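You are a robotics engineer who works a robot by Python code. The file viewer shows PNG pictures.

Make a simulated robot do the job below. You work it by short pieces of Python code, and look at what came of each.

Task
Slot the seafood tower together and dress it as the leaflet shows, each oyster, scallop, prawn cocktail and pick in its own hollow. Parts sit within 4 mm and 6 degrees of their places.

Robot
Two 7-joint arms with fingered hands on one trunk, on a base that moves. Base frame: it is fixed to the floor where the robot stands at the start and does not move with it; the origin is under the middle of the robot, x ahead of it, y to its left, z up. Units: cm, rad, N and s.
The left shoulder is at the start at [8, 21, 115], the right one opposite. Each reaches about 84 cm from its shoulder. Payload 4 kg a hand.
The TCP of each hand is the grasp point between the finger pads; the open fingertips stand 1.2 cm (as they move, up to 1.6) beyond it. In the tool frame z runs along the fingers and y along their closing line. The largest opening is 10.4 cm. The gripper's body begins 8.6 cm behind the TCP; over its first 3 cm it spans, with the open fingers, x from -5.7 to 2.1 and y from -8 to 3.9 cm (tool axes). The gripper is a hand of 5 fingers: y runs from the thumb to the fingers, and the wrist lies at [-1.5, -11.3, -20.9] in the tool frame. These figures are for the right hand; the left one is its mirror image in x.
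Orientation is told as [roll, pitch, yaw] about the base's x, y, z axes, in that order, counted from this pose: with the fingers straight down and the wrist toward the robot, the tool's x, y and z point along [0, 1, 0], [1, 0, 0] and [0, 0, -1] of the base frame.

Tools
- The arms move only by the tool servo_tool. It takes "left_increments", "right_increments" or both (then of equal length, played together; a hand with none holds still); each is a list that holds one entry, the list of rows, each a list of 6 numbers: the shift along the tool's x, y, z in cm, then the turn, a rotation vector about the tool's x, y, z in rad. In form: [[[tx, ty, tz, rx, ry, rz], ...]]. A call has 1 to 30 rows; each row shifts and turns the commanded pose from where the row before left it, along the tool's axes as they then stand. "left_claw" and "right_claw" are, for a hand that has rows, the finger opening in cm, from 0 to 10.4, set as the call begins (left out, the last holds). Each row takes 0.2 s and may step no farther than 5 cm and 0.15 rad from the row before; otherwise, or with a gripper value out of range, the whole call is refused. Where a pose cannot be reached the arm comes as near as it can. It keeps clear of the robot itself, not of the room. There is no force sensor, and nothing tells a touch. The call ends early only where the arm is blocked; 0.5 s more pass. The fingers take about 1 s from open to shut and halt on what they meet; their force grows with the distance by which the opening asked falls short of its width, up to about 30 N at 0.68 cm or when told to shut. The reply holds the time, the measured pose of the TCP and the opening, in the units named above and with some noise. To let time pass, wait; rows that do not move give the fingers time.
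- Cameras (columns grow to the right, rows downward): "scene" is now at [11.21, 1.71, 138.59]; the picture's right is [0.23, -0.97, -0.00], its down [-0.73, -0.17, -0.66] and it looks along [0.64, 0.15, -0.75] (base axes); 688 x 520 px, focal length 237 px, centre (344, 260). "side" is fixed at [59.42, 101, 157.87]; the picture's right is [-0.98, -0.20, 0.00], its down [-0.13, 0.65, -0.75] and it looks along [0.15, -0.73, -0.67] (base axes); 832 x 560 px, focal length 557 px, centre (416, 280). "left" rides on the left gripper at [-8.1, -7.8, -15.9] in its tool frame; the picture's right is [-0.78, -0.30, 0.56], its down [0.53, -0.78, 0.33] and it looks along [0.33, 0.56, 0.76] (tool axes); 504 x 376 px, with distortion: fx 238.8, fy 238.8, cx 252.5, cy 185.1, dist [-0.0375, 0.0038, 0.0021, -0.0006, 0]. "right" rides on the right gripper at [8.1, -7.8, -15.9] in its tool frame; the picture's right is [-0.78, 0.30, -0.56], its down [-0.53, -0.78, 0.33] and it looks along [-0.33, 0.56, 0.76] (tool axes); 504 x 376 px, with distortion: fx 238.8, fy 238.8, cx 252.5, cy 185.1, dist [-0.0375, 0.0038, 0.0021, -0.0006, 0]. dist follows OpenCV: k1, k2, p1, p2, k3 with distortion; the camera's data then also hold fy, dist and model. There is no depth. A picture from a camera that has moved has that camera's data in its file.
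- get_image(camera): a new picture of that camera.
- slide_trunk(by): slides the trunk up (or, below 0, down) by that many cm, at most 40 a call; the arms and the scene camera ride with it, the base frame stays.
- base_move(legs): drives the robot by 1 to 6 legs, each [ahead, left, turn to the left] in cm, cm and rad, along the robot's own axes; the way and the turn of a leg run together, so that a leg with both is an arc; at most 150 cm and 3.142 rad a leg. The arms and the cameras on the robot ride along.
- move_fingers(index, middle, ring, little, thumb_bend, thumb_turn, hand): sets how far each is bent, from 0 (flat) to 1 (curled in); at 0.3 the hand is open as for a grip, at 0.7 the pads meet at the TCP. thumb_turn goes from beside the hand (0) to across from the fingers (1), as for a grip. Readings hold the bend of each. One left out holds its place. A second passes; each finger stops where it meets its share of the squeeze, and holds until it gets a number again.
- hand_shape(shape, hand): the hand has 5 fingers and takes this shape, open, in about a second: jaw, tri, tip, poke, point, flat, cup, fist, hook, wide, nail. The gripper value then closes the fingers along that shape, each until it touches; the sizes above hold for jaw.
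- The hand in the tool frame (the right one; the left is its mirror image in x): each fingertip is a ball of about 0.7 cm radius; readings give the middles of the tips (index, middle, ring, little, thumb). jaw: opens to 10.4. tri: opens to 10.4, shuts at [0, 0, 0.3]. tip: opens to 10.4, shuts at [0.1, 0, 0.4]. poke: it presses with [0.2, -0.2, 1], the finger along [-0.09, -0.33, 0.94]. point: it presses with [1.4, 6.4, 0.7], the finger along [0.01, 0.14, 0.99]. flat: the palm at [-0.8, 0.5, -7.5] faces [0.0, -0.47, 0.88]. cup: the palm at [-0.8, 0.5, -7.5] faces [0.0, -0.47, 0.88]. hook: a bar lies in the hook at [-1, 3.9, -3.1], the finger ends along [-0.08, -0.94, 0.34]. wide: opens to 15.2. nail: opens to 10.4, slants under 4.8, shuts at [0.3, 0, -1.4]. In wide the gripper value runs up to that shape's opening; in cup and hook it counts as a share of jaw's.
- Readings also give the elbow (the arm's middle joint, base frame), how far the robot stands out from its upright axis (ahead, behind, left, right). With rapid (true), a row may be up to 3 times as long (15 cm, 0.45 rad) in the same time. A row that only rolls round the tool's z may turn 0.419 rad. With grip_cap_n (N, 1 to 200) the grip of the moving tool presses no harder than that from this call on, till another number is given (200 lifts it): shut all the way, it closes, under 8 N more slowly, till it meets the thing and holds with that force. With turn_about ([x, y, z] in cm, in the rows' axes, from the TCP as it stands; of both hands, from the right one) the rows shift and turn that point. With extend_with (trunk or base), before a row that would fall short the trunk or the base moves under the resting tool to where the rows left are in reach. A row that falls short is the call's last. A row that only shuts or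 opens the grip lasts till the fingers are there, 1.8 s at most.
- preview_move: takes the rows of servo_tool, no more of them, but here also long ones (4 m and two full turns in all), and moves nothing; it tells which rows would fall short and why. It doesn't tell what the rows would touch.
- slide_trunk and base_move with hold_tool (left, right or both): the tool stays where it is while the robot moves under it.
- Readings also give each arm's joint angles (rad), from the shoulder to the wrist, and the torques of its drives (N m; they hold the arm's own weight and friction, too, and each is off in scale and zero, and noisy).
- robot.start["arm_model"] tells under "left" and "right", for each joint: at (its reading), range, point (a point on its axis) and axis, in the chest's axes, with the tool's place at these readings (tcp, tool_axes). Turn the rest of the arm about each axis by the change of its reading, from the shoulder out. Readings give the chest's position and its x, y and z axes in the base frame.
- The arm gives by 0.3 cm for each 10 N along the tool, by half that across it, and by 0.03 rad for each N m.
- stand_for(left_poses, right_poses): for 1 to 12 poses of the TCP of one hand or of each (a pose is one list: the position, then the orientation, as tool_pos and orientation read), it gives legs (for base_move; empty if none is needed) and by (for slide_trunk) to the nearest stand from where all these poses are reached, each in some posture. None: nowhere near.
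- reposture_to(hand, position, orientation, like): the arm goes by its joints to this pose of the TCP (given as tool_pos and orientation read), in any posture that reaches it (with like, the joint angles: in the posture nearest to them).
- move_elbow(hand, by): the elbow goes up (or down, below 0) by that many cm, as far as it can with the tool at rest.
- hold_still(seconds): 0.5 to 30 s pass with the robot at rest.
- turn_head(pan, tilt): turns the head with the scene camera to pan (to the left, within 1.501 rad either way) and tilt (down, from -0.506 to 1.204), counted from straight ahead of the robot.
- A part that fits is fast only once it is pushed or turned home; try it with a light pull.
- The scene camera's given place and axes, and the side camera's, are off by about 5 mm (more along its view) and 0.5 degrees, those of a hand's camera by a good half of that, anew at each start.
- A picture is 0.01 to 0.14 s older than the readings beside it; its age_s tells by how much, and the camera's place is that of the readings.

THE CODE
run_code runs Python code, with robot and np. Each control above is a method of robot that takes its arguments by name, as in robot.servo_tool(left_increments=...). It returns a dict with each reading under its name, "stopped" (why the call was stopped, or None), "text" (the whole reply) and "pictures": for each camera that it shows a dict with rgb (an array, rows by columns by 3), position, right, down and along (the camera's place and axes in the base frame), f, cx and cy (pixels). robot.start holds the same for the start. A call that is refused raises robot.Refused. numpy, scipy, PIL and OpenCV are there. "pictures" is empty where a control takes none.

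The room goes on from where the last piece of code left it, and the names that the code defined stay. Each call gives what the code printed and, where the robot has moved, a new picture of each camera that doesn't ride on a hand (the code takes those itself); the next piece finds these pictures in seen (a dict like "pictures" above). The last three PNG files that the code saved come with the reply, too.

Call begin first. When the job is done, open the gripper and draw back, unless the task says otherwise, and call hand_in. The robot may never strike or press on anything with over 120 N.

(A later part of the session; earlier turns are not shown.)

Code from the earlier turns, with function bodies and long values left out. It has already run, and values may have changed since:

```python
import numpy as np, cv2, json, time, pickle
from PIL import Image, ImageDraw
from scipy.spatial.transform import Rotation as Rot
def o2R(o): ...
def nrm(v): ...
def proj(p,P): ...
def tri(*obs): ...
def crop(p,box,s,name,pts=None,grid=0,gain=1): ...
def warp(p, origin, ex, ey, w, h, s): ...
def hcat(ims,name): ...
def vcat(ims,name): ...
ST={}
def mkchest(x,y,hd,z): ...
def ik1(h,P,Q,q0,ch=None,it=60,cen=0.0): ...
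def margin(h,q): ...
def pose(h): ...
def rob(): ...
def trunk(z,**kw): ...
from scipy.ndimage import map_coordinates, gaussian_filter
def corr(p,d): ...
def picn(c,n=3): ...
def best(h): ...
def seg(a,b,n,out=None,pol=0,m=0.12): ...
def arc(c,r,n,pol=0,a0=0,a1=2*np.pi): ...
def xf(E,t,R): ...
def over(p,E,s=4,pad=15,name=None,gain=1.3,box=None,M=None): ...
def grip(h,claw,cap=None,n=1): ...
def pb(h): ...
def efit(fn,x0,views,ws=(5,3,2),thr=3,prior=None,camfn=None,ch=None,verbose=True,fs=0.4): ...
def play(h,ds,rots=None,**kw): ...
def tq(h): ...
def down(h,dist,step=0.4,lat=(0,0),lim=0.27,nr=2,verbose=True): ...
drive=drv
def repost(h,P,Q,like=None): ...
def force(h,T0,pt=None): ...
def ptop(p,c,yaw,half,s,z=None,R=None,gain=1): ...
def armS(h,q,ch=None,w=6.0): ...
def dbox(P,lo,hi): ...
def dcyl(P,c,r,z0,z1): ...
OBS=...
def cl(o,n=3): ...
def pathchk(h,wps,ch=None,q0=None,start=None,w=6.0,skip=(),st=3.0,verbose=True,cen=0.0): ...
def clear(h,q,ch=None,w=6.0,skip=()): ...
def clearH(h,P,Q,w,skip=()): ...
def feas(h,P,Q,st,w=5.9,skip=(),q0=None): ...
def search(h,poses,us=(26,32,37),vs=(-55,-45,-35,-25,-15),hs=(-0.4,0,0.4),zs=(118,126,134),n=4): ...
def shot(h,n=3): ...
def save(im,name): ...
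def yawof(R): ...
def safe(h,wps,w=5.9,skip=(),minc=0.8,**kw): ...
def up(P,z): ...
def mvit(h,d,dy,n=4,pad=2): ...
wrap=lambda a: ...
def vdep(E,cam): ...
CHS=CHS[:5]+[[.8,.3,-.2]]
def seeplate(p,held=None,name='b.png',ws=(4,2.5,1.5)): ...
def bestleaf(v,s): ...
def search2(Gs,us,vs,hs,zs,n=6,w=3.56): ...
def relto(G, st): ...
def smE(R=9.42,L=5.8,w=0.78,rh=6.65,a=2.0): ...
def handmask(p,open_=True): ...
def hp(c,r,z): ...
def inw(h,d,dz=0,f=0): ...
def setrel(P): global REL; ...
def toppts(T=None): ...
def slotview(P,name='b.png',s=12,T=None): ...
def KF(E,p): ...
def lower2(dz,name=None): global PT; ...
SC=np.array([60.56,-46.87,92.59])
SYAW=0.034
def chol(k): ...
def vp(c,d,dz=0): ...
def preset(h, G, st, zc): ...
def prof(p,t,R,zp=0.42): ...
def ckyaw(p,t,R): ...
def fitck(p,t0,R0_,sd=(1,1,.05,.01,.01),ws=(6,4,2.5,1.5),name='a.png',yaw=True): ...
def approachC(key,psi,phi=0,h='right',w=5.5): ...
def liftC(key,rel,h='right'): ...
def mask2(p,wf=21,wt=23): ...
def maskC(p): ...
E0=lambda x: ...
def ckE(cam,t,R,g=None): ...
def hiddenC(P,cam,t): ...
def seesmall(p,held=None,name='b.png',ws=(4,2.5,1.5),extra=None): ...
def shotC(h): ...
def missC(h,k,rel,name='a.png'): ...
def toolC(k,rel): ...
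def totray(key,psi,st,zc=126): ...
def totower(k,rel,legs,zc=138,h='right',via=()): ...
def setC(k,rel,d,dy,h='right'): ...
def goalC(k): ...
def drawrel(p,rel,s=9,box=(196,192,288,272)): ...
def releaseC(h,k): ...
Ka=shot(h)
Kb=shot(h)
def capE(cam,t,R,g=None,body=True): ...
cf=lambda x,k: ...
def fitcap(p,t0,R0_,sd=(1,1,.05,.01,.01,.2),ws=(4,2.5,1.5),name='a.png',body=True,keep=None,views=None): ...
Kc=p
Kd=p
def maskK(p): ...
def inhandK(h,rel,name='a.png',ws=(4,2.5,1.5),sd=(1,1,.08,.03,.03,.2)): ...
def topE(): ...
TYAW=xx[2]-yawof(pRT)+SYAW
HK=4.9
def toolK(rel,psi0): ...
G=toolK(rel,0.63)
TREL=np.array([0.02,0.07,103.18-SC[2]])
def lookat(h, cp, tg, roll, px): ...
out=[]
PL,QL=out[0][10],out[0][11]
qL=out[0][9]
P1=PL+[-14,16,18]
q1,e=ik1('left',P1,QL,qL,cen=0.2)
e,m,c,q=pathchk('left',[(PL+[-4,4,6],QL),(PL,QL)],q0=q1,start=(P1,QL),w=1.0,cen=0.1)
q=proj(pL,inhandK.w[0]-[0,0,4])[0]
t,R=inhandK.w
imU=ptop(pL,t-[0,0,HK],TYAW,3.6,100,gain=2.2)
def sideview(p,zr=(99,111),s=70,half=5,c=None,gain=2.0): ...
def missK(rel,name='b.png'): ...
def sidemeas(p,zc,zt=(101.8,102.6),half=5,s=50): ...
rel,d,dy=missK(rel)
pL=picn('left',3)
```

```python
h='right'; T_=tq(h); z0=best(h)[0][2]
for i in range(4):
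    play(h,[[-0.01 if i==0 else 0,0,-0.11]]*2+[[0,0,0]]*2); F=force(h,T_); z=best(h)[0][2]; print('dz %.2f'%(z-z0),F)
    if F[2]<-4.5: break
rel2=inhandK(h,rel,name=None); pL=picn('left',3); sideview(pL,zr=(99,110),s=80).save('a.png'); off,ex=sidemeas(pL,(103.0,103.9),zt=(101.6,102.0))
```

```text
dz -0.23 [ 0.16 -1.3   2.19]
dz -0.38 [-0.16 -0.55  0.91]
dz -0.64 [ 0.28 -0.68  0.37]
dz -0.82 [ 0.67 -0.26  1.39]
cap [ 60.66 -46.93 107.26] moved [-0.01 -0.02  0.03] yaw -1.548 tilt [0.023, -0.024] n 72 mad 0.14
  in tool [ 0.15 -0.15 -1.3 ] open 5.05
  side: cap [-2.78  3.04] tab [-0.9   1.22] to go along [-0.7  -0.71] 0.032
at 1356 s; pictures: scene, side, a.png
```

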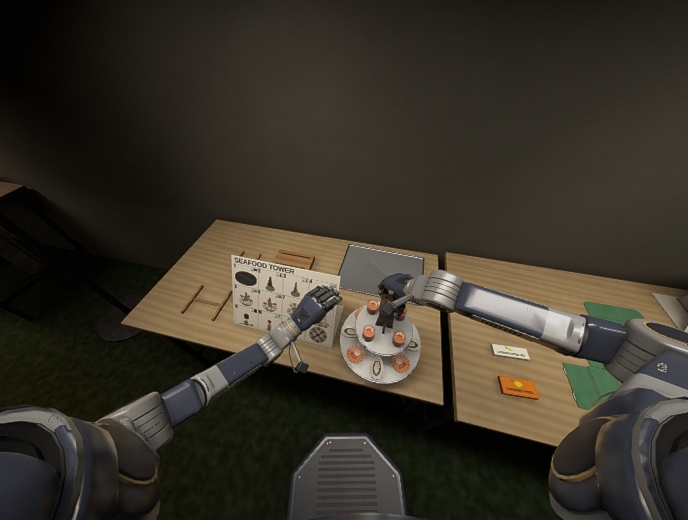

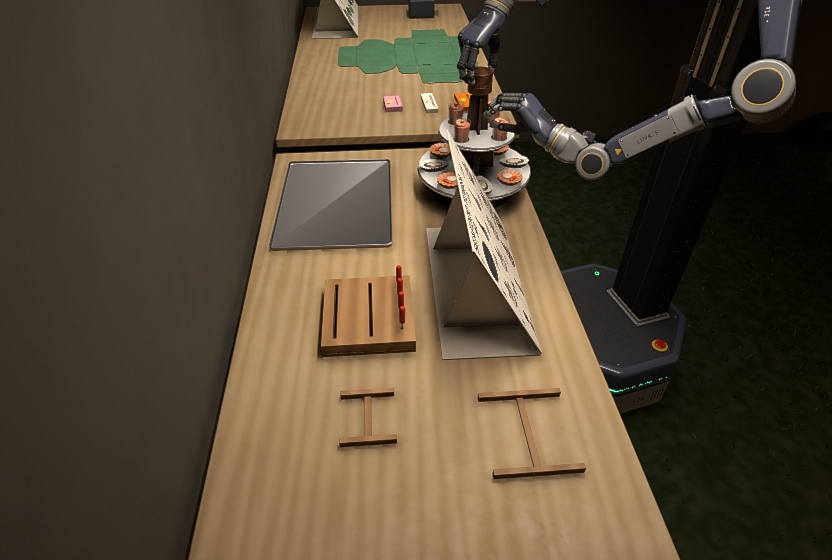

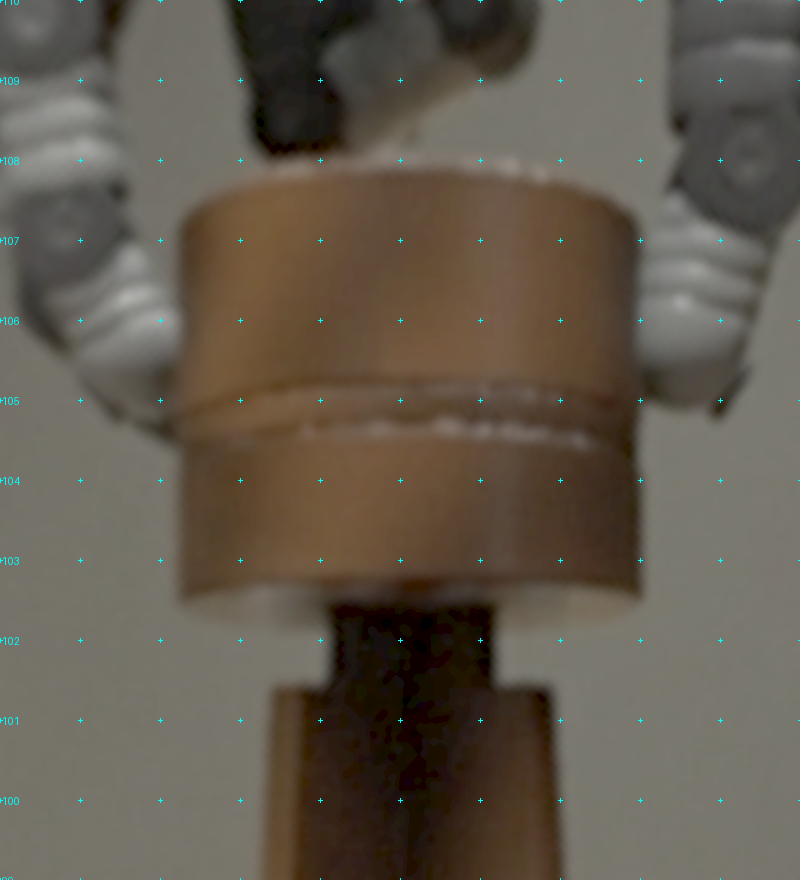

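```python
T_=tq(h); z0=best(h)[0][2]
for dz in(0.35,0.35,0.22,0.15,0.1):
    play(h,[[0,0,-dz/2]]*2+[[0,0,0]]*2); F=force(h,T_); z=best(h)[0][2]; print('dz %.2f'%(z-z0),F)
    if F[2]<-4.0: break
rel2=inhandK(h,rel,name=None); pL=picn('left',3); sideview(pL,zr=(99,110),s=80).save('a.png')
```

```text
dz -0.37 [-0.59  0.38 -0.27]
dz -0.65 [-0.48 -0.27 -0.27]
dz -0.91 [-1.24 -0.26  0.3 ]
dz -0.99 [-1.31 -1.04 -0.25]
dz -1.01 [-0.15 -0.37 -2.13]
cap [ 60.61 -46.81 106.25] moved [-0.04  0.02  0.03] yaw -1.547 tilt [0.006, -0.002] n 74 mad 0.14
  in tool [ 0.19 -0.15 -1.3 ] open 5.05
at 1361 s; pictures: scene, side, a.png
```

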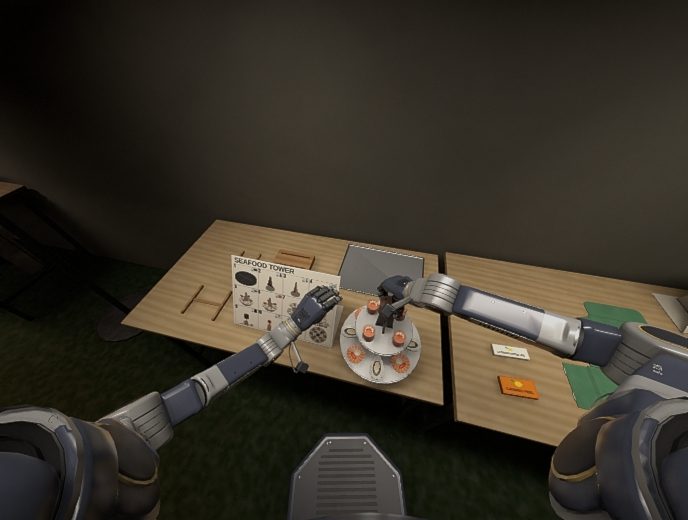

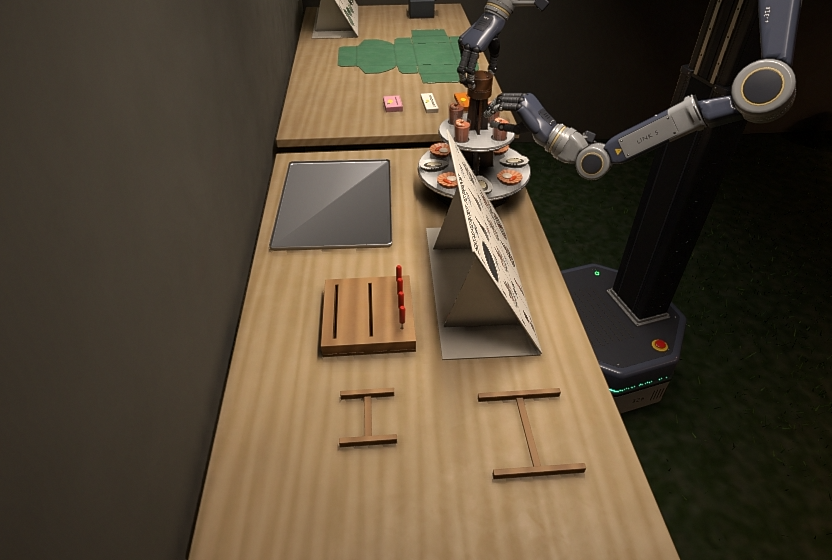

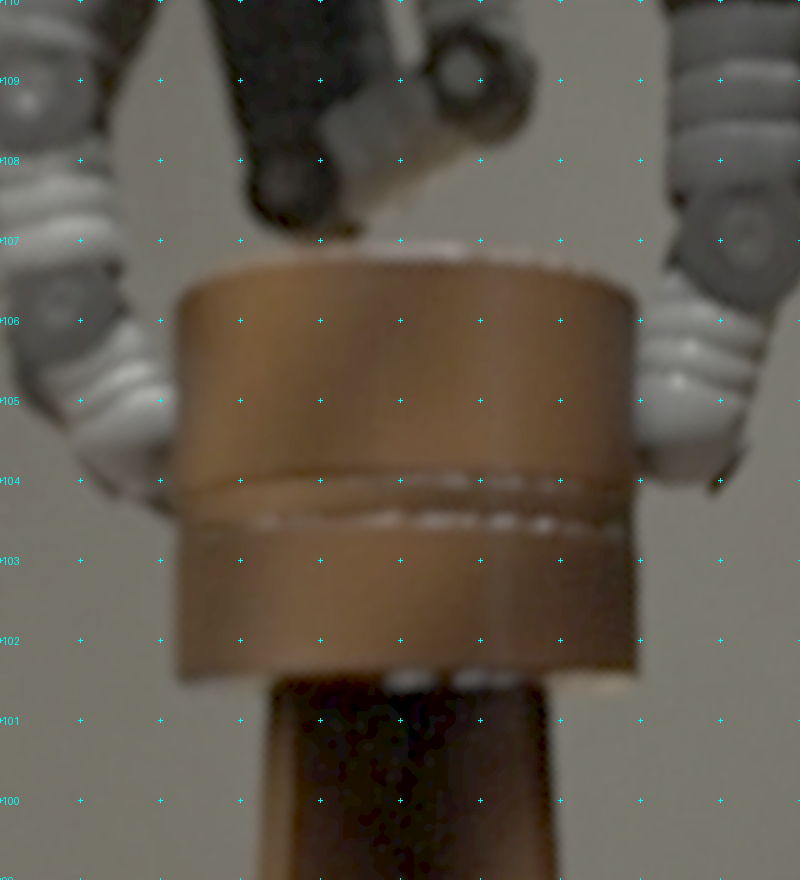

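```python
t,R=inhandK.w; grip(h,7.0,7,2)
play(h,[[0,0,0.4]]*5+[[0,0,0.8]]*3+[[0,0,0]]*2)
p=shot(h); tK,RK=fitcap(p,t,R,sd=(1,1,.2,.02,.02,.2),name='b.png'); pK1=p
pL=picn('left',3); sideview(pL,zr=(99,110),s=80).save('a.png'); off,ex=sidemeas(pL,(102.2,103.0),zt=(100.2,100.8))
```

```text
right open 6.91 tips [[0.9, 4.27, 0.39], [-0.85, 4.13, 0.48], [-2.48, -0.72, -5.78], [-3.62, -0.85, -6.36], [-0.04, -4.33, 0.27]] bend [0.43, 0.43, 0.96, 0.97, 0.44, 0.99]
cap [ 60.53 -46.86 106.27] moved [-0.09 -0.05  0.02] yaw -1.552 tilt [0.006, -0.001] n 121 mad 0.11
  side: cap [-2.77  3.05] tab [-1.3   1.22] to go along [-0.7  -0.71] -0.179
at 1365 s; pictures: scene, side, b.png, a.png
```

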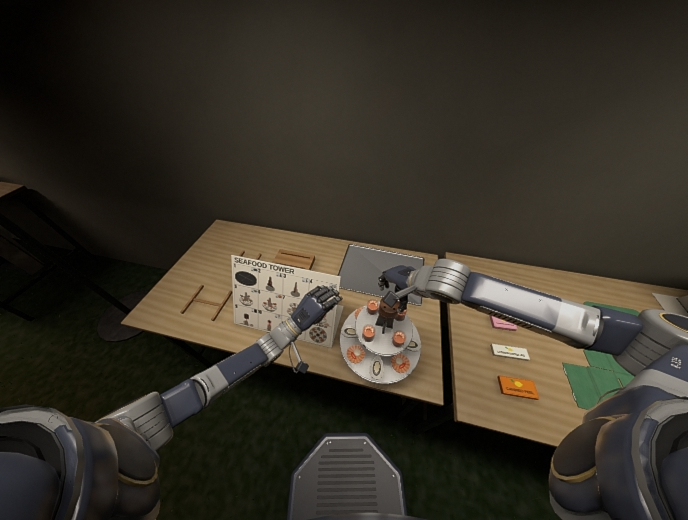

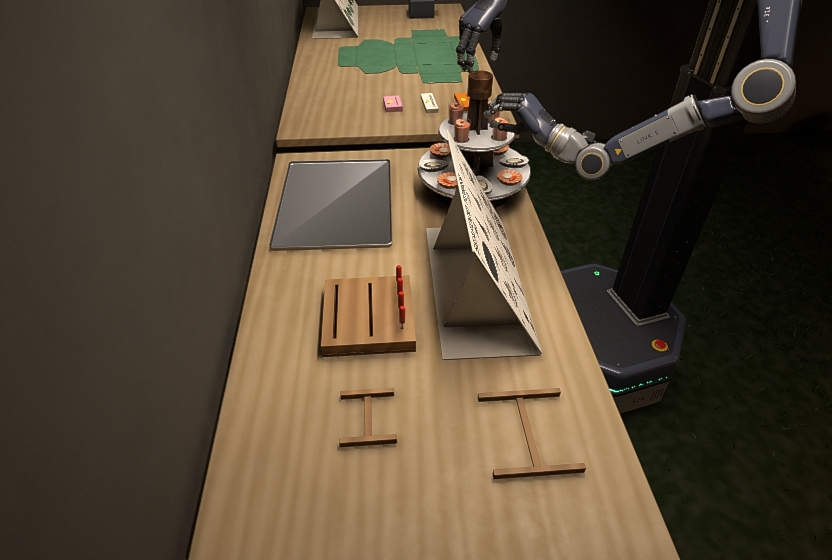

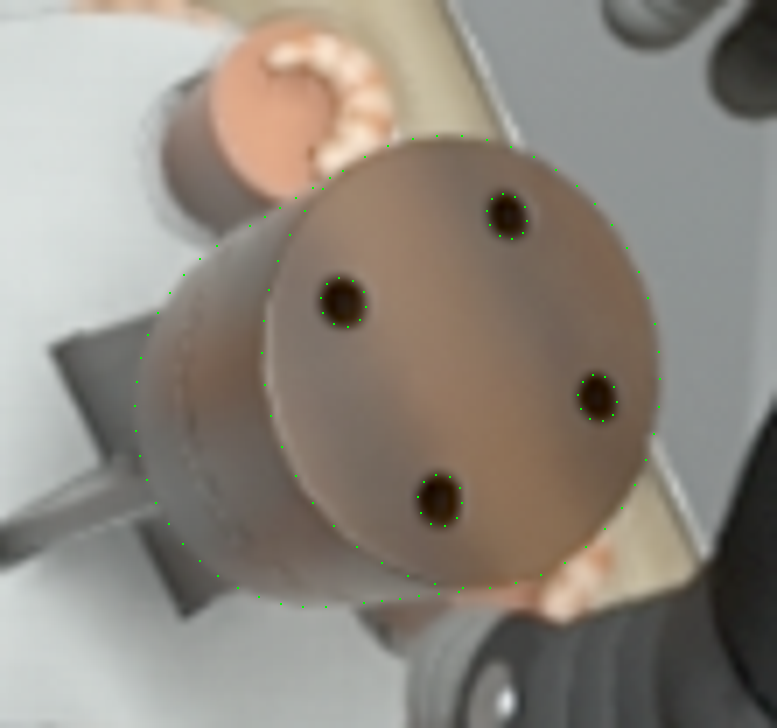

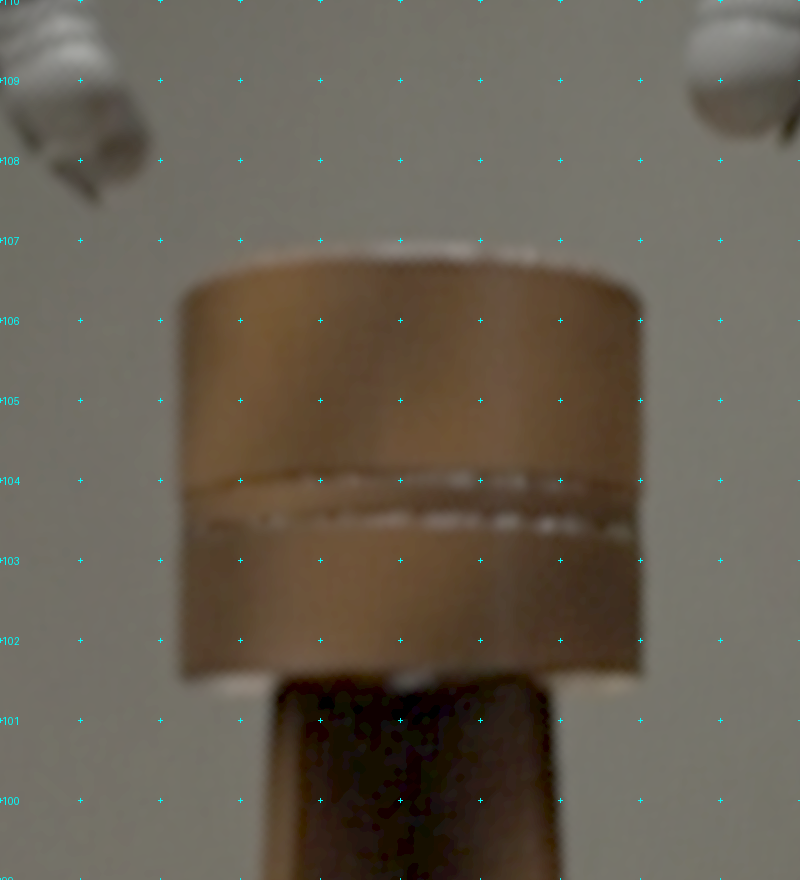

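```python
KC=np.array([60.58,-46.83,106.27]); KYAW=wrap(4*yawof(RK))/4; print(KYAW)
OBS['cap']=lambda P:dcyl(P,KC,2.92,101.4,106.3)
ims=[]
for p in(Ka,Kb,Kd):
    q=proj(p,[81.95,-3.5,80.5])[0]; ims.append(crop(p,(q[0]-40,q[1]-45,q[0]+45,q[1]+40),7,None,gain=1.5,grid=10))
def vplane(p,c,half,zr,s,gain=1.6):
    return sideview(p,zr=zr,s=s,half=half,c=np.array(c,float),gain=gain)
save(vcat([hcat(ims,None),hcat([vplane(p,[81.95,-5.65,0],2,(76.5,85),80) for p in(Ka,Kb,Kc,Kd)],None)],None),'a.png')
OBS['rack']=lambda P:dbox(P,[79.6,-8.8,74],[98.5,10.1,77.6])
PK={i:np.array([81.95,v,83.4]) for i,v in enumerate((6.43,2.4,-1.6,-5.65))}
for i in PK: OBS['P%d'%i]=(lambda P,i=i:dcyl(P,PK[i],0.52,77,PK[i][2]))
for i in(0,3):
    print(i,' '.join('%d:%s|'%(d,cl(clearH('right',PK[i]-[0,0,0.7],o2R([0,0,np.radians(d)]),2.2,('P%d'%i,)),2)) for d in(90,105,120,135,150)))
```

```text
0.01878710255112459
0 90:P1 0.4 leaf 0.8| 105:P1 0.6 leaf 1.9| 120:P1 1.0 rack 4.0| 135:P1 1.6 rack 4.0| 150:P1 2.2 rack 4.0|
3 90:P2 0.3 leaf 0.8| 105:P2 -0.1 leaf 1.9| 120:P2 0.1 P1 3.6| 135:P2 0.7 P1 3.3| 150:P2 1.4 P1 3.2|
at 1365 s; pictures: a.png
```

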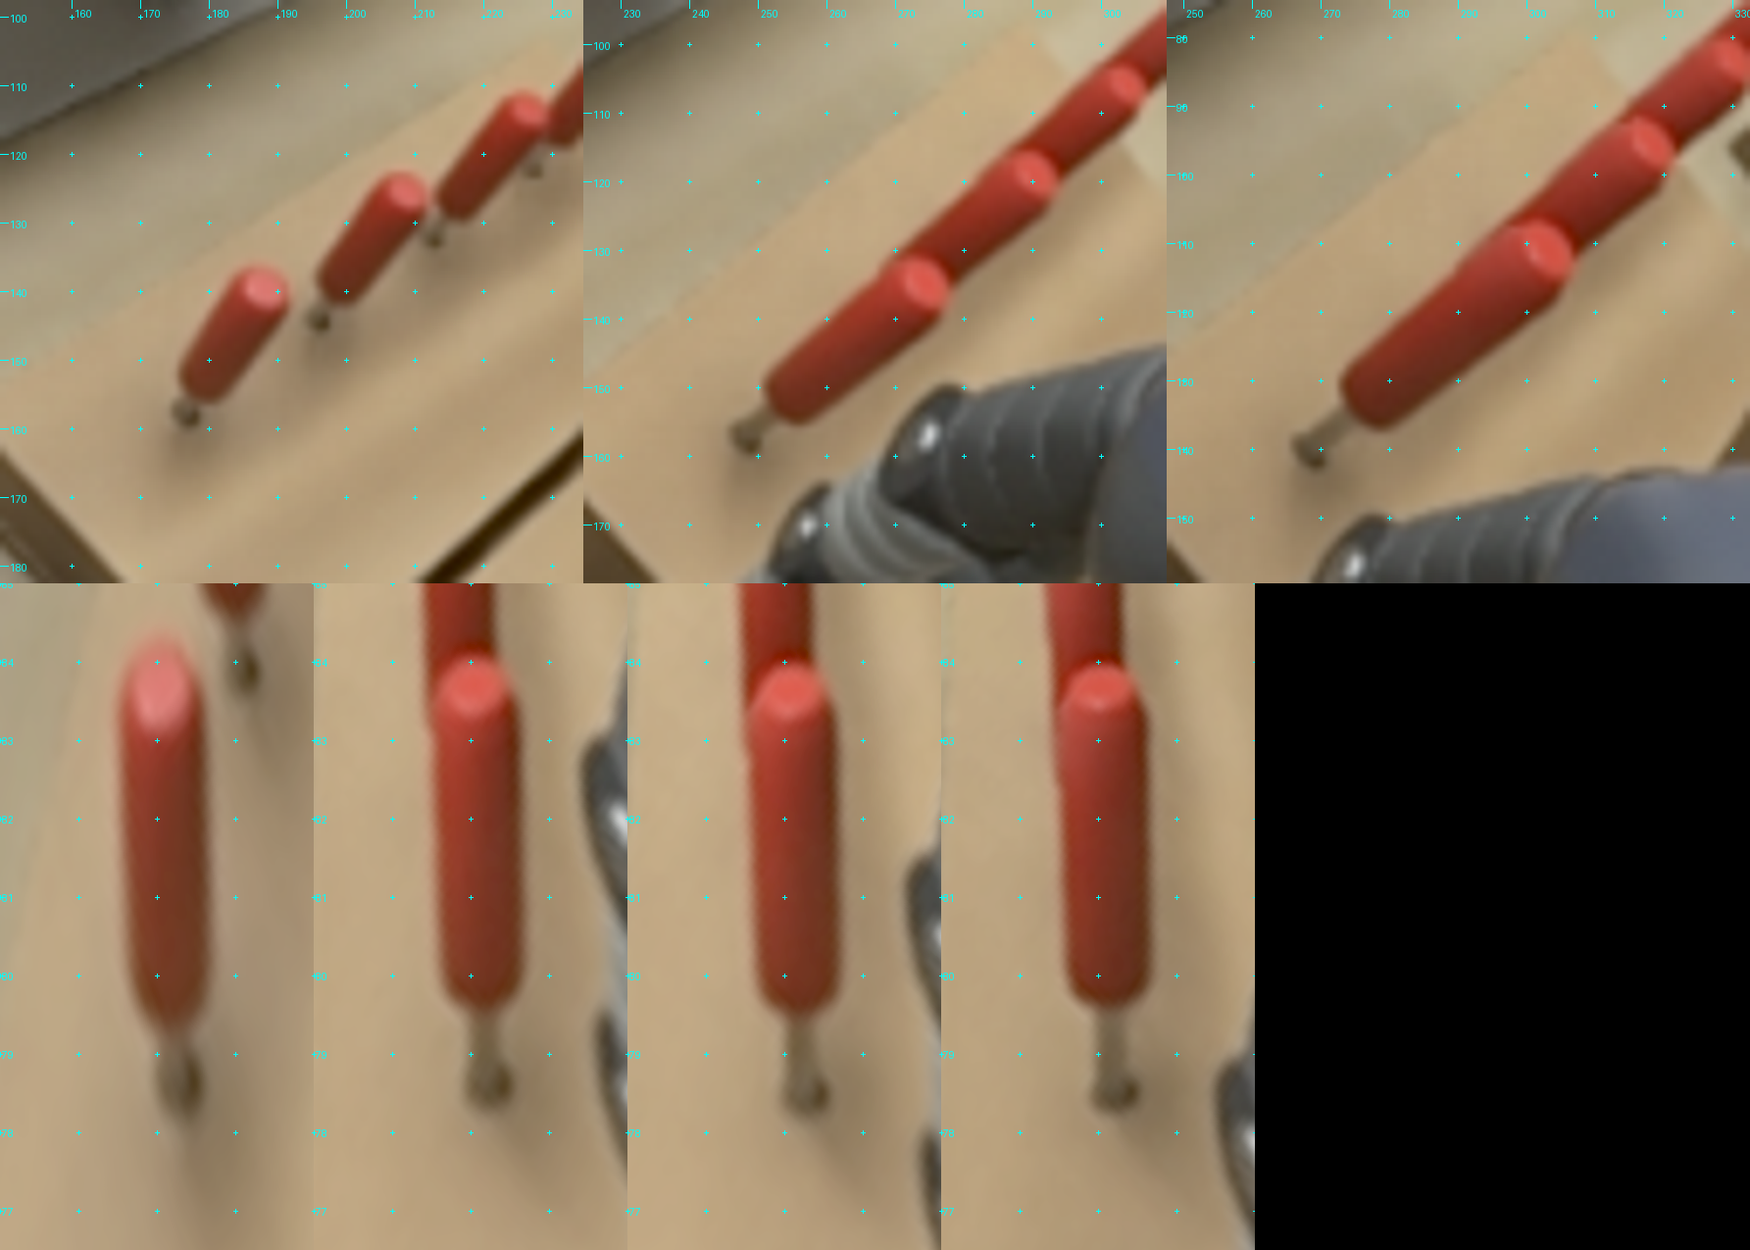

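```python
print('hole',tri((Ka,(176.6,157.5)),(Kb,(248.3,157.0)),(Kd,(268.7,140.0))))
print('top',tri((Ka,(187.9,139.3)),(Kb,(274.3,134.7)),(Kd,(303.3,111.7))))
print('top2',tri((Ka,(208.7,125.2)),(Kb,(290.4,119.0)),(Kd,(318.3,95.5))))
print('top1',tri((Ka,(226.7,113.4)),(Kb,(303.7,106.0)),(Kd,(329.7,83.2))))
for i in(0,3):
    print(i); _=search('right',[vp(PK[i],130,-0.7),vp(PK[i],130,20)],us=(33,38),vs=(-33,-22,-10),hs=(0.6,0.9),zs=(130,136),n=4)
```

```text
hole (array([82.18, -5.38, 78.35]), array([0.02, 0.01, 0.02]))
top (array([82.  , -5.65, 83.67]), array([0.05, 0.02, 0.07]))
top2 (array([81.93, -1.64, 83.68]), array([0.03, 0.02, 0.01]))
top1 (array([81.87,  2.53, 83.56]), array([0.01, 0.03, 0.03]))
0
  (33, -22, 0.9, 130) 8.0 | m 0.84 leaf 7.5 [ 0.76  0.97 -1.54  0.87  1.76 -1.06 -1.48] | m 0.73 leaf 16.6 [ 0.88  1.32 -1.45  1.27  1.86 -1.28 -1.08]
  (33, -22, 0.9, 136) 8.0 | m 0.58 leaf 9.5 [ 0.63  0.88 -1.45  0.62  1.79 -1.02 -1.67] | m 0.81 leaf 20.2 [ 0.88  1.22 -1.51  1.21  1.81 -1.2  -1.17]
  (33, -10, 0.6, 130) 8.0 | m 0.87 leaf 5.8 [ 0.64  0.96 -1.57  0.92  1.76 -1.13 -1.58] | m 0.66 leaf 16.1 [ 0.75  1.32 -1.46  1.31  1.9  -1.35 -1.19]
  (33, -10, 0.6, 136) 8.0 | m 0.64 leaf 8.4 [ 0.52  0.87 -1.5   0.67  1.78 -1.09 -1.76] | m 0.73 leaf 18.8 [ 0.75  1.22 -1.53  1.25  1.84 -1.27 -1.28]
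3
  (33, -33, 0.9, 130) 8.0 | m 0.87 cap 8.8 [ 0.8   0.96 -1.56  0.91  1.76 -1.06 -1.47] | m 0.73 cap 14.2 [ 0.92  1.32 -1.46  1.3   1.86 -1.28 -1.08]
  (33, -33, 0.9, 136) 8.0 | m 0.63 leaf 9.5 [ 0.68  0.87 -1.48  0.66  1.78 -1.02 -1.66] | m 0.81 cap 18.5 [ 0.91  1.22 -1.53  1.24  1.81 -1.2  -1.17]
  (33, -22, 0.6, 130) 8.0 | m 0.87 leaf 7.0 [ 0.64  0.96 -1.57  0.92  1.76 -1.13 -1.58] | m 0.66 cap 14.3 [ 0.76  1.32 -1.46  1.31  1.9  -1.35 -1.19]
  (33, -22, 0.6, 136) 8.0 | m 0.64 leaf 8.4 [ 0.52  0.87 -1.5   0.68  1.78 -1.09 -1.76] | m 0.73 cap 17.5 [ 0.75  1.22 -1.53  1.25  1.84 -1.27 -1.28]
at 1365 s; pictures: none, as the robot has not moved
```

```python
OBS['rack']=lambda P:dbox(P,[79.6,-8.8,74],[98.5,10.1,78.5])
for i,x_ in enumerate(((81.85,6.5),(81.87,2.5),(81.93,-1.64),(82.0,-5.65))): PK[i]=np.r_[x_,83.65]
STW=(12,-46,0.25,142.7)
tg=KC+[0,0,1.5]; out2=[]
r_=feas('right',KC+[1.4,1.4,5],o2R([0,0,np.pi/2]),STW,w=2); print(r_[1],r_[3]); AR=np.vstack(armS('right',r_[3],mkchest(*STW),w=2))
for az in(115,122):
  for dist in(24,27):
      for roll in(0.4,0.7,1.0,1.3):
        cp=KC+[dist*np.cos(np.radians(az)),dist*np.sin(np.radians(az)),0.9]
        P,Q=lookat('left',cp,tg,roll,(370,130)); c=clearH('left',P,Q,1.0)
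        r=feas('left',P,Q,STW,w=1.0,q0=np.array(ST['left_joint angles']))
        if r is None: continue
        AL_=np.vstack(armS('left',r[3],mkchest(*STW),w=1.0)); gap=(np.linalg.norm(AL_[:,None,:3]-AR[None,:,:3],axis=2)-AL_[:,None,3]-AR[None,:,3]).min()
        out2.append((az,dist,roll,P,Q)); print(len(out2)-1,az,dist,roll,'m %.2f gap %.1f'%(r[1],gap),cl(c,2),'|',cl(r[2],1),P)
```

```text
0.902064166964375 [ 0.85  1.26 -1.63  1.51  1.71 -1.   -0.78]
0 115 24 0.4 m 0.56 gap 7.7 leaf 3.4 Cp0 6.3 | leaf 9.9 [ 66.52 -35.56 103.88]
1 115 24 0.7 m 0.69 gap 5.8 leaf 6.2 cap 8.7 | leaf 11.0 [ 67.07 -35.22 107.04]
2 115 24 1.0 m 0.84 gap 4.2 leaf 8.5 cap 9.3 | leaf 12.7 [ 66.74 -35.28 110.25]
3 115 24 1.3 m 0.91 gap 3.0 cap 10.0 leaf 11.6 | leaf 14.9 [ 65.57 -35.74 113.22]
4 115 27 0.4 m 0.60 gap 9.6 leaf 2.7 Cp0 8.3 | leaf 11.0 [ 65.25 -32.83 103.83]
5 115 27 0.7 m 0.73 gap 8.0 leaf 5.8 cap 10.6 | leaf 12.1 [ 65.8  -32.5  106.99]
6 115 27 1.0 m 0.87 gap 6.7 leaf 8.2 cap 11.0 | leaf 13.8 [ 65.47 -32.57 110.2 ]
7 115 27 1.3 m 0.87 gap 5.6 leaf 11.4 cap 11.6 | leaf 15.9 [ 64.31 -33.04 113.18]
8 122 24 0.4 m 0.80 gap 7.8 leaf 3.4 Cp0 6.7 | leaf 13.3 [ 65.1  -34.92 103.88]
9 122 24 0.7 m 0.86 gap 5.9 leaf 6.9 cap 8.7 | leaf 14.4 [ 65.6  -34.51 107.04]
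10 122 24 1.0 m 0.85 gap 4.5 leaf 9.1 cap 9.3 | leaf 16.1 [ 65.28 -34.61 110.25]
11 122 24 1.3 m 0.84 gap 3.3 cap 10.0 leaf 12.2 | leaf 18.1 [ 64.18 -35.22 113.22]
12 122 27 0.4 m 0.80 gap 9.8 leaf 4.1 Cp0 8.8 | leaf 14.7 [ 63.51 -32.37 103.83]
13 122 27 0.7 m 0.81 gap 8.3 leaf 7.0 cap 10.6 | leaf 15.8 [ 64.01 -31.97 106.99]
14 122 27 1.0 m 0.81 gap 7.0 leaf 9.2 cap 11.0 | leaf 17.5 [ 63.7  -32.08 110.2 ]
15 122 27 1.3 m 0.79 gap 5.8 cap 11.6 leaf 12.2 | leaf 19.5 [ 62.6  -32.69 113.18]
at 1365 s; pictures: none, as the robot has not moved
```

```python
PL,QL=out2[13][3],out2[13][4]; LOUT=PL+[-18,18,17]
def leftout():
    t,R=pose('left'); safe('left',[(t+[-4,4,6],R),(LOUT,QL)],w=1.0,st=2.0,pad=1,minc=3,quiet=True)
def leftin():
    safe('left',[(PL+[-4,4,6],QL),(PL,QL)],w=1.0,st=2.0,pad=2,minc=3,quiet=True)
h='right'; t,R=pose(h); safe(h,[(up(t,119),R)],w=7,st=1.5,pad=1,quiet=True); leftout()
def torack(i,st,psi=132):
    h='right'; x,y,a,z=rob(); drive(x-6,y+4,st[2])
    Pn,Qn=preset(h,vp(up(PK[i],117),psi),st,rob()[3]); print(Pn)
    safe(h,[(Pn,Qn)],w=2.4,pad=1,quiet=True,claw=2.4)
    drive(st[0]-12,st[1]-6,st[2]); drive(*st[:3]); trunk(st[3])
    print(pose(h)[0],cl(clear('right',np.array(ST['right_joint angles']),w=2.4)),'|',cl(clear('left',np.array(ST['left_joint angles']),w=1)))
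    safe(h,[vp(PK[i],psi,7)],w=2.4,pad=2); pa=shot(h)
    safe(h,[vp(PK[i],psi,2.6)],w=2.4,st=1.0,pad=2,quiet=True); pb_=shot(h); return pa,pb_
Pa,Pb=torack(0,(34,-20,0.85,133))
ims=[]
for p in(Pa,Pb):
    q=proj(p,PK[0]-[0,0,2.5])[0]; ims.append(crop(p,(q[0]-45,q[1]-45,q[0]+45,q[1]+45),9,None,gain=1.4,grid=10))
hcat(ims,'a.png'); crop(Pb,None,2,'b.png')
```

```text
path err 0.00 margin 0.59 cap 4.5 spine 8.0 Cp0 13.1 Cp2 13.2 q [ 0.92  1.37 -1.54  1.98  0.99 -1.17  0.71]
path err 0.00 margin 0.26 leaf 10.2 Cp1 12.4 cap 12.6 Cp0 13.2 q [ 1.61  1.34 -2.03  1.63  0.11  1.12  0.9 ]
robot [  5.85 -42.05   0.85 143.01]
[ 53.63 -15.43 117.  ]
path err 0.00 margin 0.65 leaf 20.1 cap 21.7 spine 25.1 Cp1 29.7 q [ 0.85  1.29 -1.39  1.31  1.81 -1.34 -1.08]
robot [ 21.76 -26.14   0.85 143.13]
robot [ 34.49 -19.6    0.85 143.1 ]
robot [ 34.22 -19.67   0.86 133.11]
[ 81.88   6.87 107.09] leaf 9.9 wall 20.6 cap 22.0 | leaf 28.0 table 37.1 P0 50.9
path err 0.00 margin 0.73 leaf 4.7 P0 6.1 P1 6.4 P2 8.5 q [ 0.82  0.98 -1.48  1.08  1.65 -1.17 -1.35]
right pos [81.85  6.73 90.57] ori [0.001, -0.005, 2.31] open 2.37 err [ 0.    0.23 -0.08] 0.008 q [ 0.82  1.05 -1.59  1.09  1.76 -1.1  -1.36] elb [ 81.21 -29.05 117.84] t 1384
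path err 0.00 margin 0.91 P0 2.0 P1 2.6 leaf 4.7 P2 6.0 q [ 0.77  0.95 -1.53  0.96  1.7  -1.09 -1.46]
at 1386 s; pictures: scene, side, a.png, b.png
```

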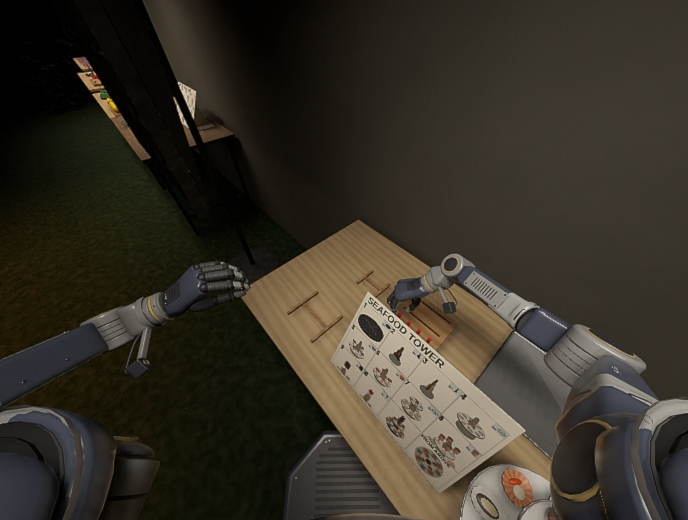

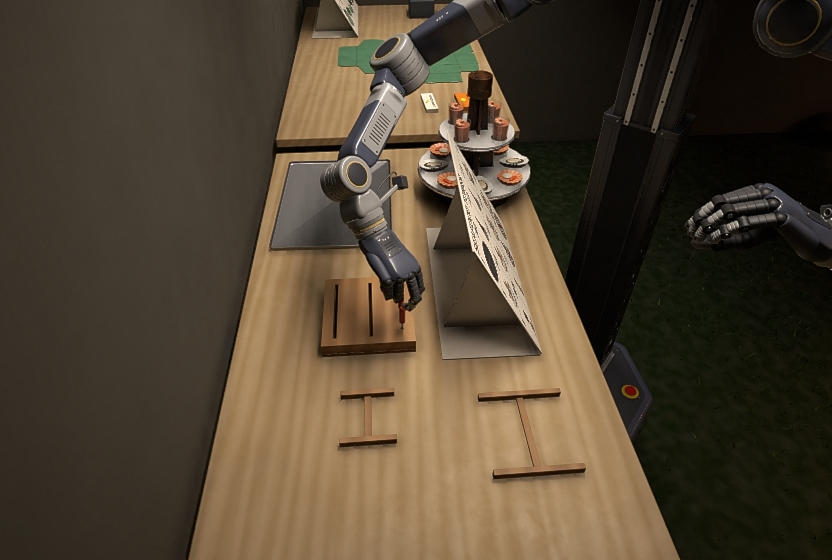

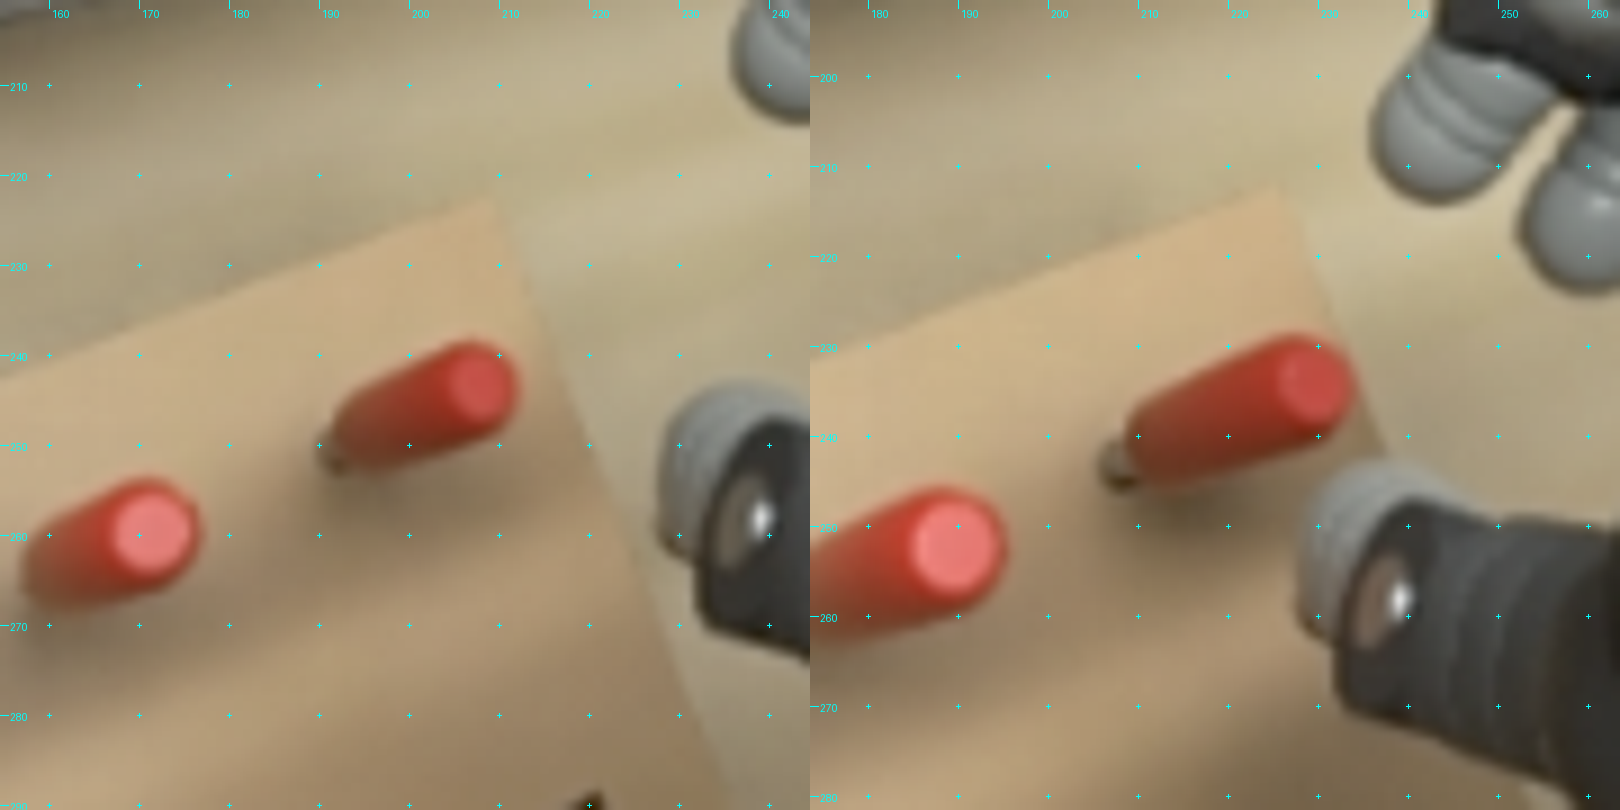

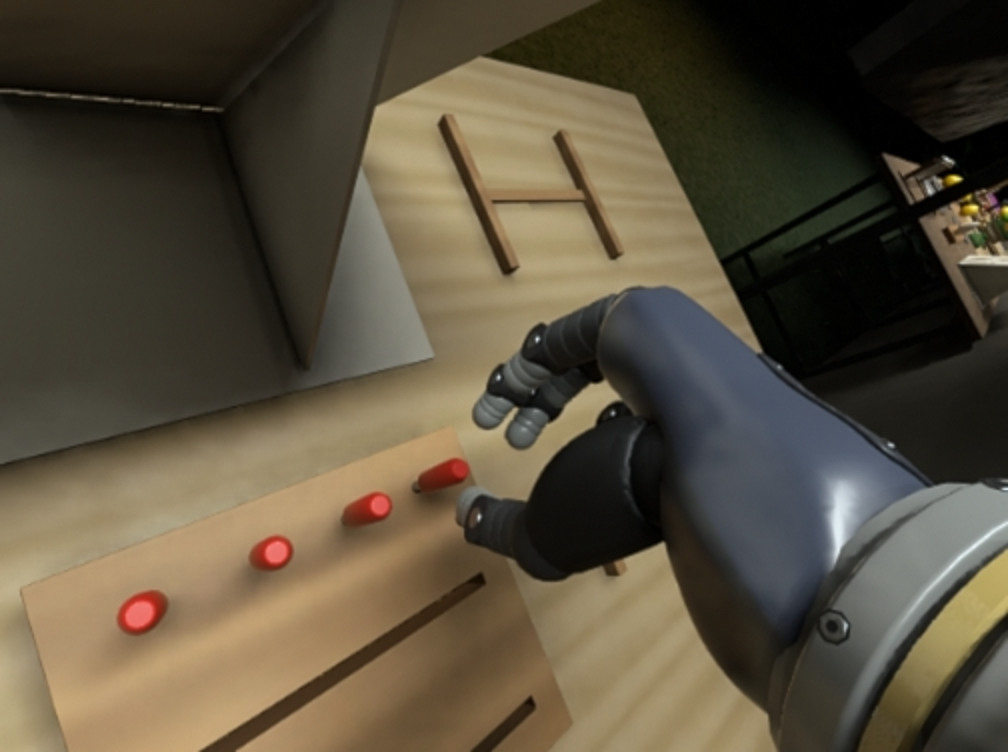

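```python
CHS.append([1,-1.2,0]); CR=len(CHS)-1
PG=np.array([0.55,0.38,0.22,3.55,0.45])
def pkE(cam,t,R,g=None):
    r,rd,zc,zb,rb=PG if g is None else g; c=R.T@(np.array(cam)-t); a=np.arctan2(c[1],c[0]); s_=np.arccos(min(0.99,r/np.hypot(c[0],c[1])))
    E=[np.c_[arc([0,0,0],rd,12,-1),np.full(12,2)],np.c_[arc([0,0,-zc],r,8,-1,a+1.7,a+2*np.pi-1.7),np.full(8,CR)],np.c_[arc([0,0,-zb],rb,7,-1,a-1.1,a+1.1),np.full(7,CR)]]
    for s in(1,-1):
        o=np.array([np.cos(a+s*s_),np.sin(a+s*s_),0]); E.append(np.c_[seg(o*r-[0,0,zc],o*r-[0,0,zb-0.2],10,o,-1,.05),np.full(10,CR)])
    return np.vstack(E)
def tiltR(a,b): return Rot.from_rotvec([-b,a,0]).as_matrix()   # top leans by a toward +u, b toward +v
Vs=[Pa,Pb,Ka,Kd]; which=[(0,1),(0,1),(3,),(3,)]; sig=np.tile([.04]*3+[.0007]*3,4); cf=lambda x,k:corr(Vs[k],x[25+6*k:31+6*k])
which=[(0,1,2,3),(0,1,2,3),(3,),(3,)]
fn=lambda x,k:np.vstack([xf(pkE(Vs[k]['position'],PK[i],np.eye(3),x[20:25]),x[5*i:5*i+3],tiltR(*x[5*i+3:5*i+5]))[(slice(None) if k!=3 else np.r_[0:12,20:47])] if np.hypot(*(np.array(Vs[k]['position'])-PK[i])[:2])>5 else xf(pkE(Vs[k]['position'],PK[i],np.eye(3),x[20:25]),x[5*i:5*i+3],np.eye(3))[:12] for i in which[k]])
x0=np.r_[np.concatenate([np.r_[PK[i],0,0] for i in range(4)]),PG,np.zeros(24)]
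x=efit(fn,x0,Vs,ws=(4,2.5,1.5),thr=4,camfn=cf,prior=lambda x:np.r_[x[25:]/sig*0.6,(x[2:20:5]-x[2:20:5].mean())*10,x[3:20:5]*3,x[4:20:5]*3])
print(x[:20].reshape(4,5),x[20:25]); PG=x[20:25].copy()
for i in range(4): PK[i]=x[5*i:5*i+3].copy()
PKR={i:tiltR(*x[5*i+3:5*i+5]) for i in range(4)}
save(hcat([over(cf(x,k),fn(x,k),5,pad=6) for k in(1,3)],None),'a.png')
```

```text
fit n [112, 112, 42, 37] mad [0.09 0.11 0.07 0.23]
[[81.84  6.25 83.71 -0.02 -0.06]
 [81.88  2.27 83.72 -0.02 -0.04]
 [81.93 -1.72 83.72  0.    0.  ]
 [81.97 -5.71 83.73 -0.03 -0.07]] [0.55 0.34 0.27 3.86 0.52]
at 1386 s; pictures: a.png
```

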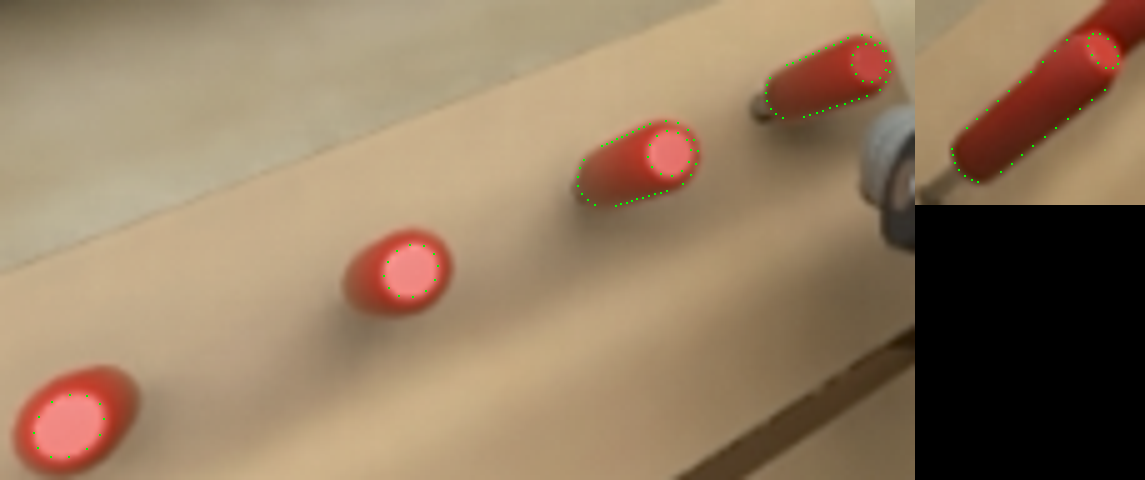

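```python
for i in PK: OBS['P%d'%i]=(lambda P,i=i:dcyl(P,PK[i],0.55,77,PK[i][2]))
def maskP(p):
    m=mask2(p,1,19); return m
def fitpk(p,t0,R0_,sd=(1,1,.03,.1,.1),ws=(4,2.5,1.5),name='a.png',views=None,keep=None,s=10):
    V=[p] if views is None else views; t,R=np.array(t0,float),R0_; Es=[pkE(q['position'],t,R) for q in V]
    if keep: Es=[keep(E,k) for k,E in enumerate(Es)]
    S=lambda x:(t+x[:3],tiltR(x[3],x[4])@R); pr=0.3/np.array(sd)
    x=efit(lambda x,k:xf(Es[k],*S(x)),np.zeros(5),V,ws=ws,thr=5,prior=lambda x:x*pr,verbose=False); t1,R1=S(x); r=np.concatenate(efit.r)
    fitpk.ok=len(r)>18 and np.median(np.abs(r))<0.35
    print('pick',t1,'moved',t1-t,'lean',np.round(R1[:2,2],3).tolist(),'n',len(r),'mad %.2f'%np.median(np.abs(r)))
    fitpk.im=over(V[0],np.vstack([xf(Es[0],t1,R1)[:,:10],xf(seg([0,0,-4],[0,0,-8],9,m=0),t1,R1)]),s,pad=16,gain=1.4)
    if name: save(fitpk.im,name)
    return t1,R1
def approachP(i,h='right'):
    t,R=PK[i],PKR[i]; p=shot(h); p['mask']=maskP(p); t,R=fitpk(p,t,R,sd=(1,1,.03,.03,.03),name=None); assert fitpk.ok and np.linalg.norm(t-PK[i])<0.5
    g=t-R[:,2]*4.9; tt,TR=p['tool']; d=g-TR[:,1]*0.08-tt; mvit(h,[d[0],d[1],t[2]+1.4-tt[2]],0,n=3)
    p=shot(h); p['mask']=maskP(p); t,R=fitpk(p,t,R,sd=(1,1,.03,.02,.02),name=None); assert fitpk.ok
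    g=t-R[:,2]*4.9; tt,TR=p['tool']; d=g-TR[:,1]*0.08-tt; print('to go',d[:2]); assert np.linalg.norm(d[:2])<0.3
    assert down(h,tt[2]-(t[2]-0.6),step=0.5,lat=d[:2])
    p=shot(h); p['mask']=maskP(p); t,R=fitpk(p,t,R,sd=(1,1,.03,.02,.02)); tt,TR=p['tool']; rel=((t-tt)@TR,TR.T@R); print('in tool',rel[0],'axis',rel[1][:,2]); return rel
rel=approachP(0)
```

```text
pick [81.84  6.21 83.71] moved [-0.   -0.04  0.  ] lean [-0.022, -0.063] n 40 mad 0.08
pick [81.89  6.19 83.71] moved [ 0.05 -0.02 -0.  ] lean [-0.024, -0.063] n 40 mad 0.06
to go [0.01 0.02]
down to 83.10 [ 0.06  0.08 -0.   -0.01] [ 0.14  0.15 -0.1  -0.04 -0.09 -0.08 -0.03]
pick [81.81  6.27 83.72] moved [-0.08  0.08  0.01] lean [-0.033, -0.066] n 38 mad 0.15
in tool [ 0.24 -0.16 -0.62] axis [ 0.07 -0.03 -1.  ]
at 1390 s; pictures: scene, side, a.png
```

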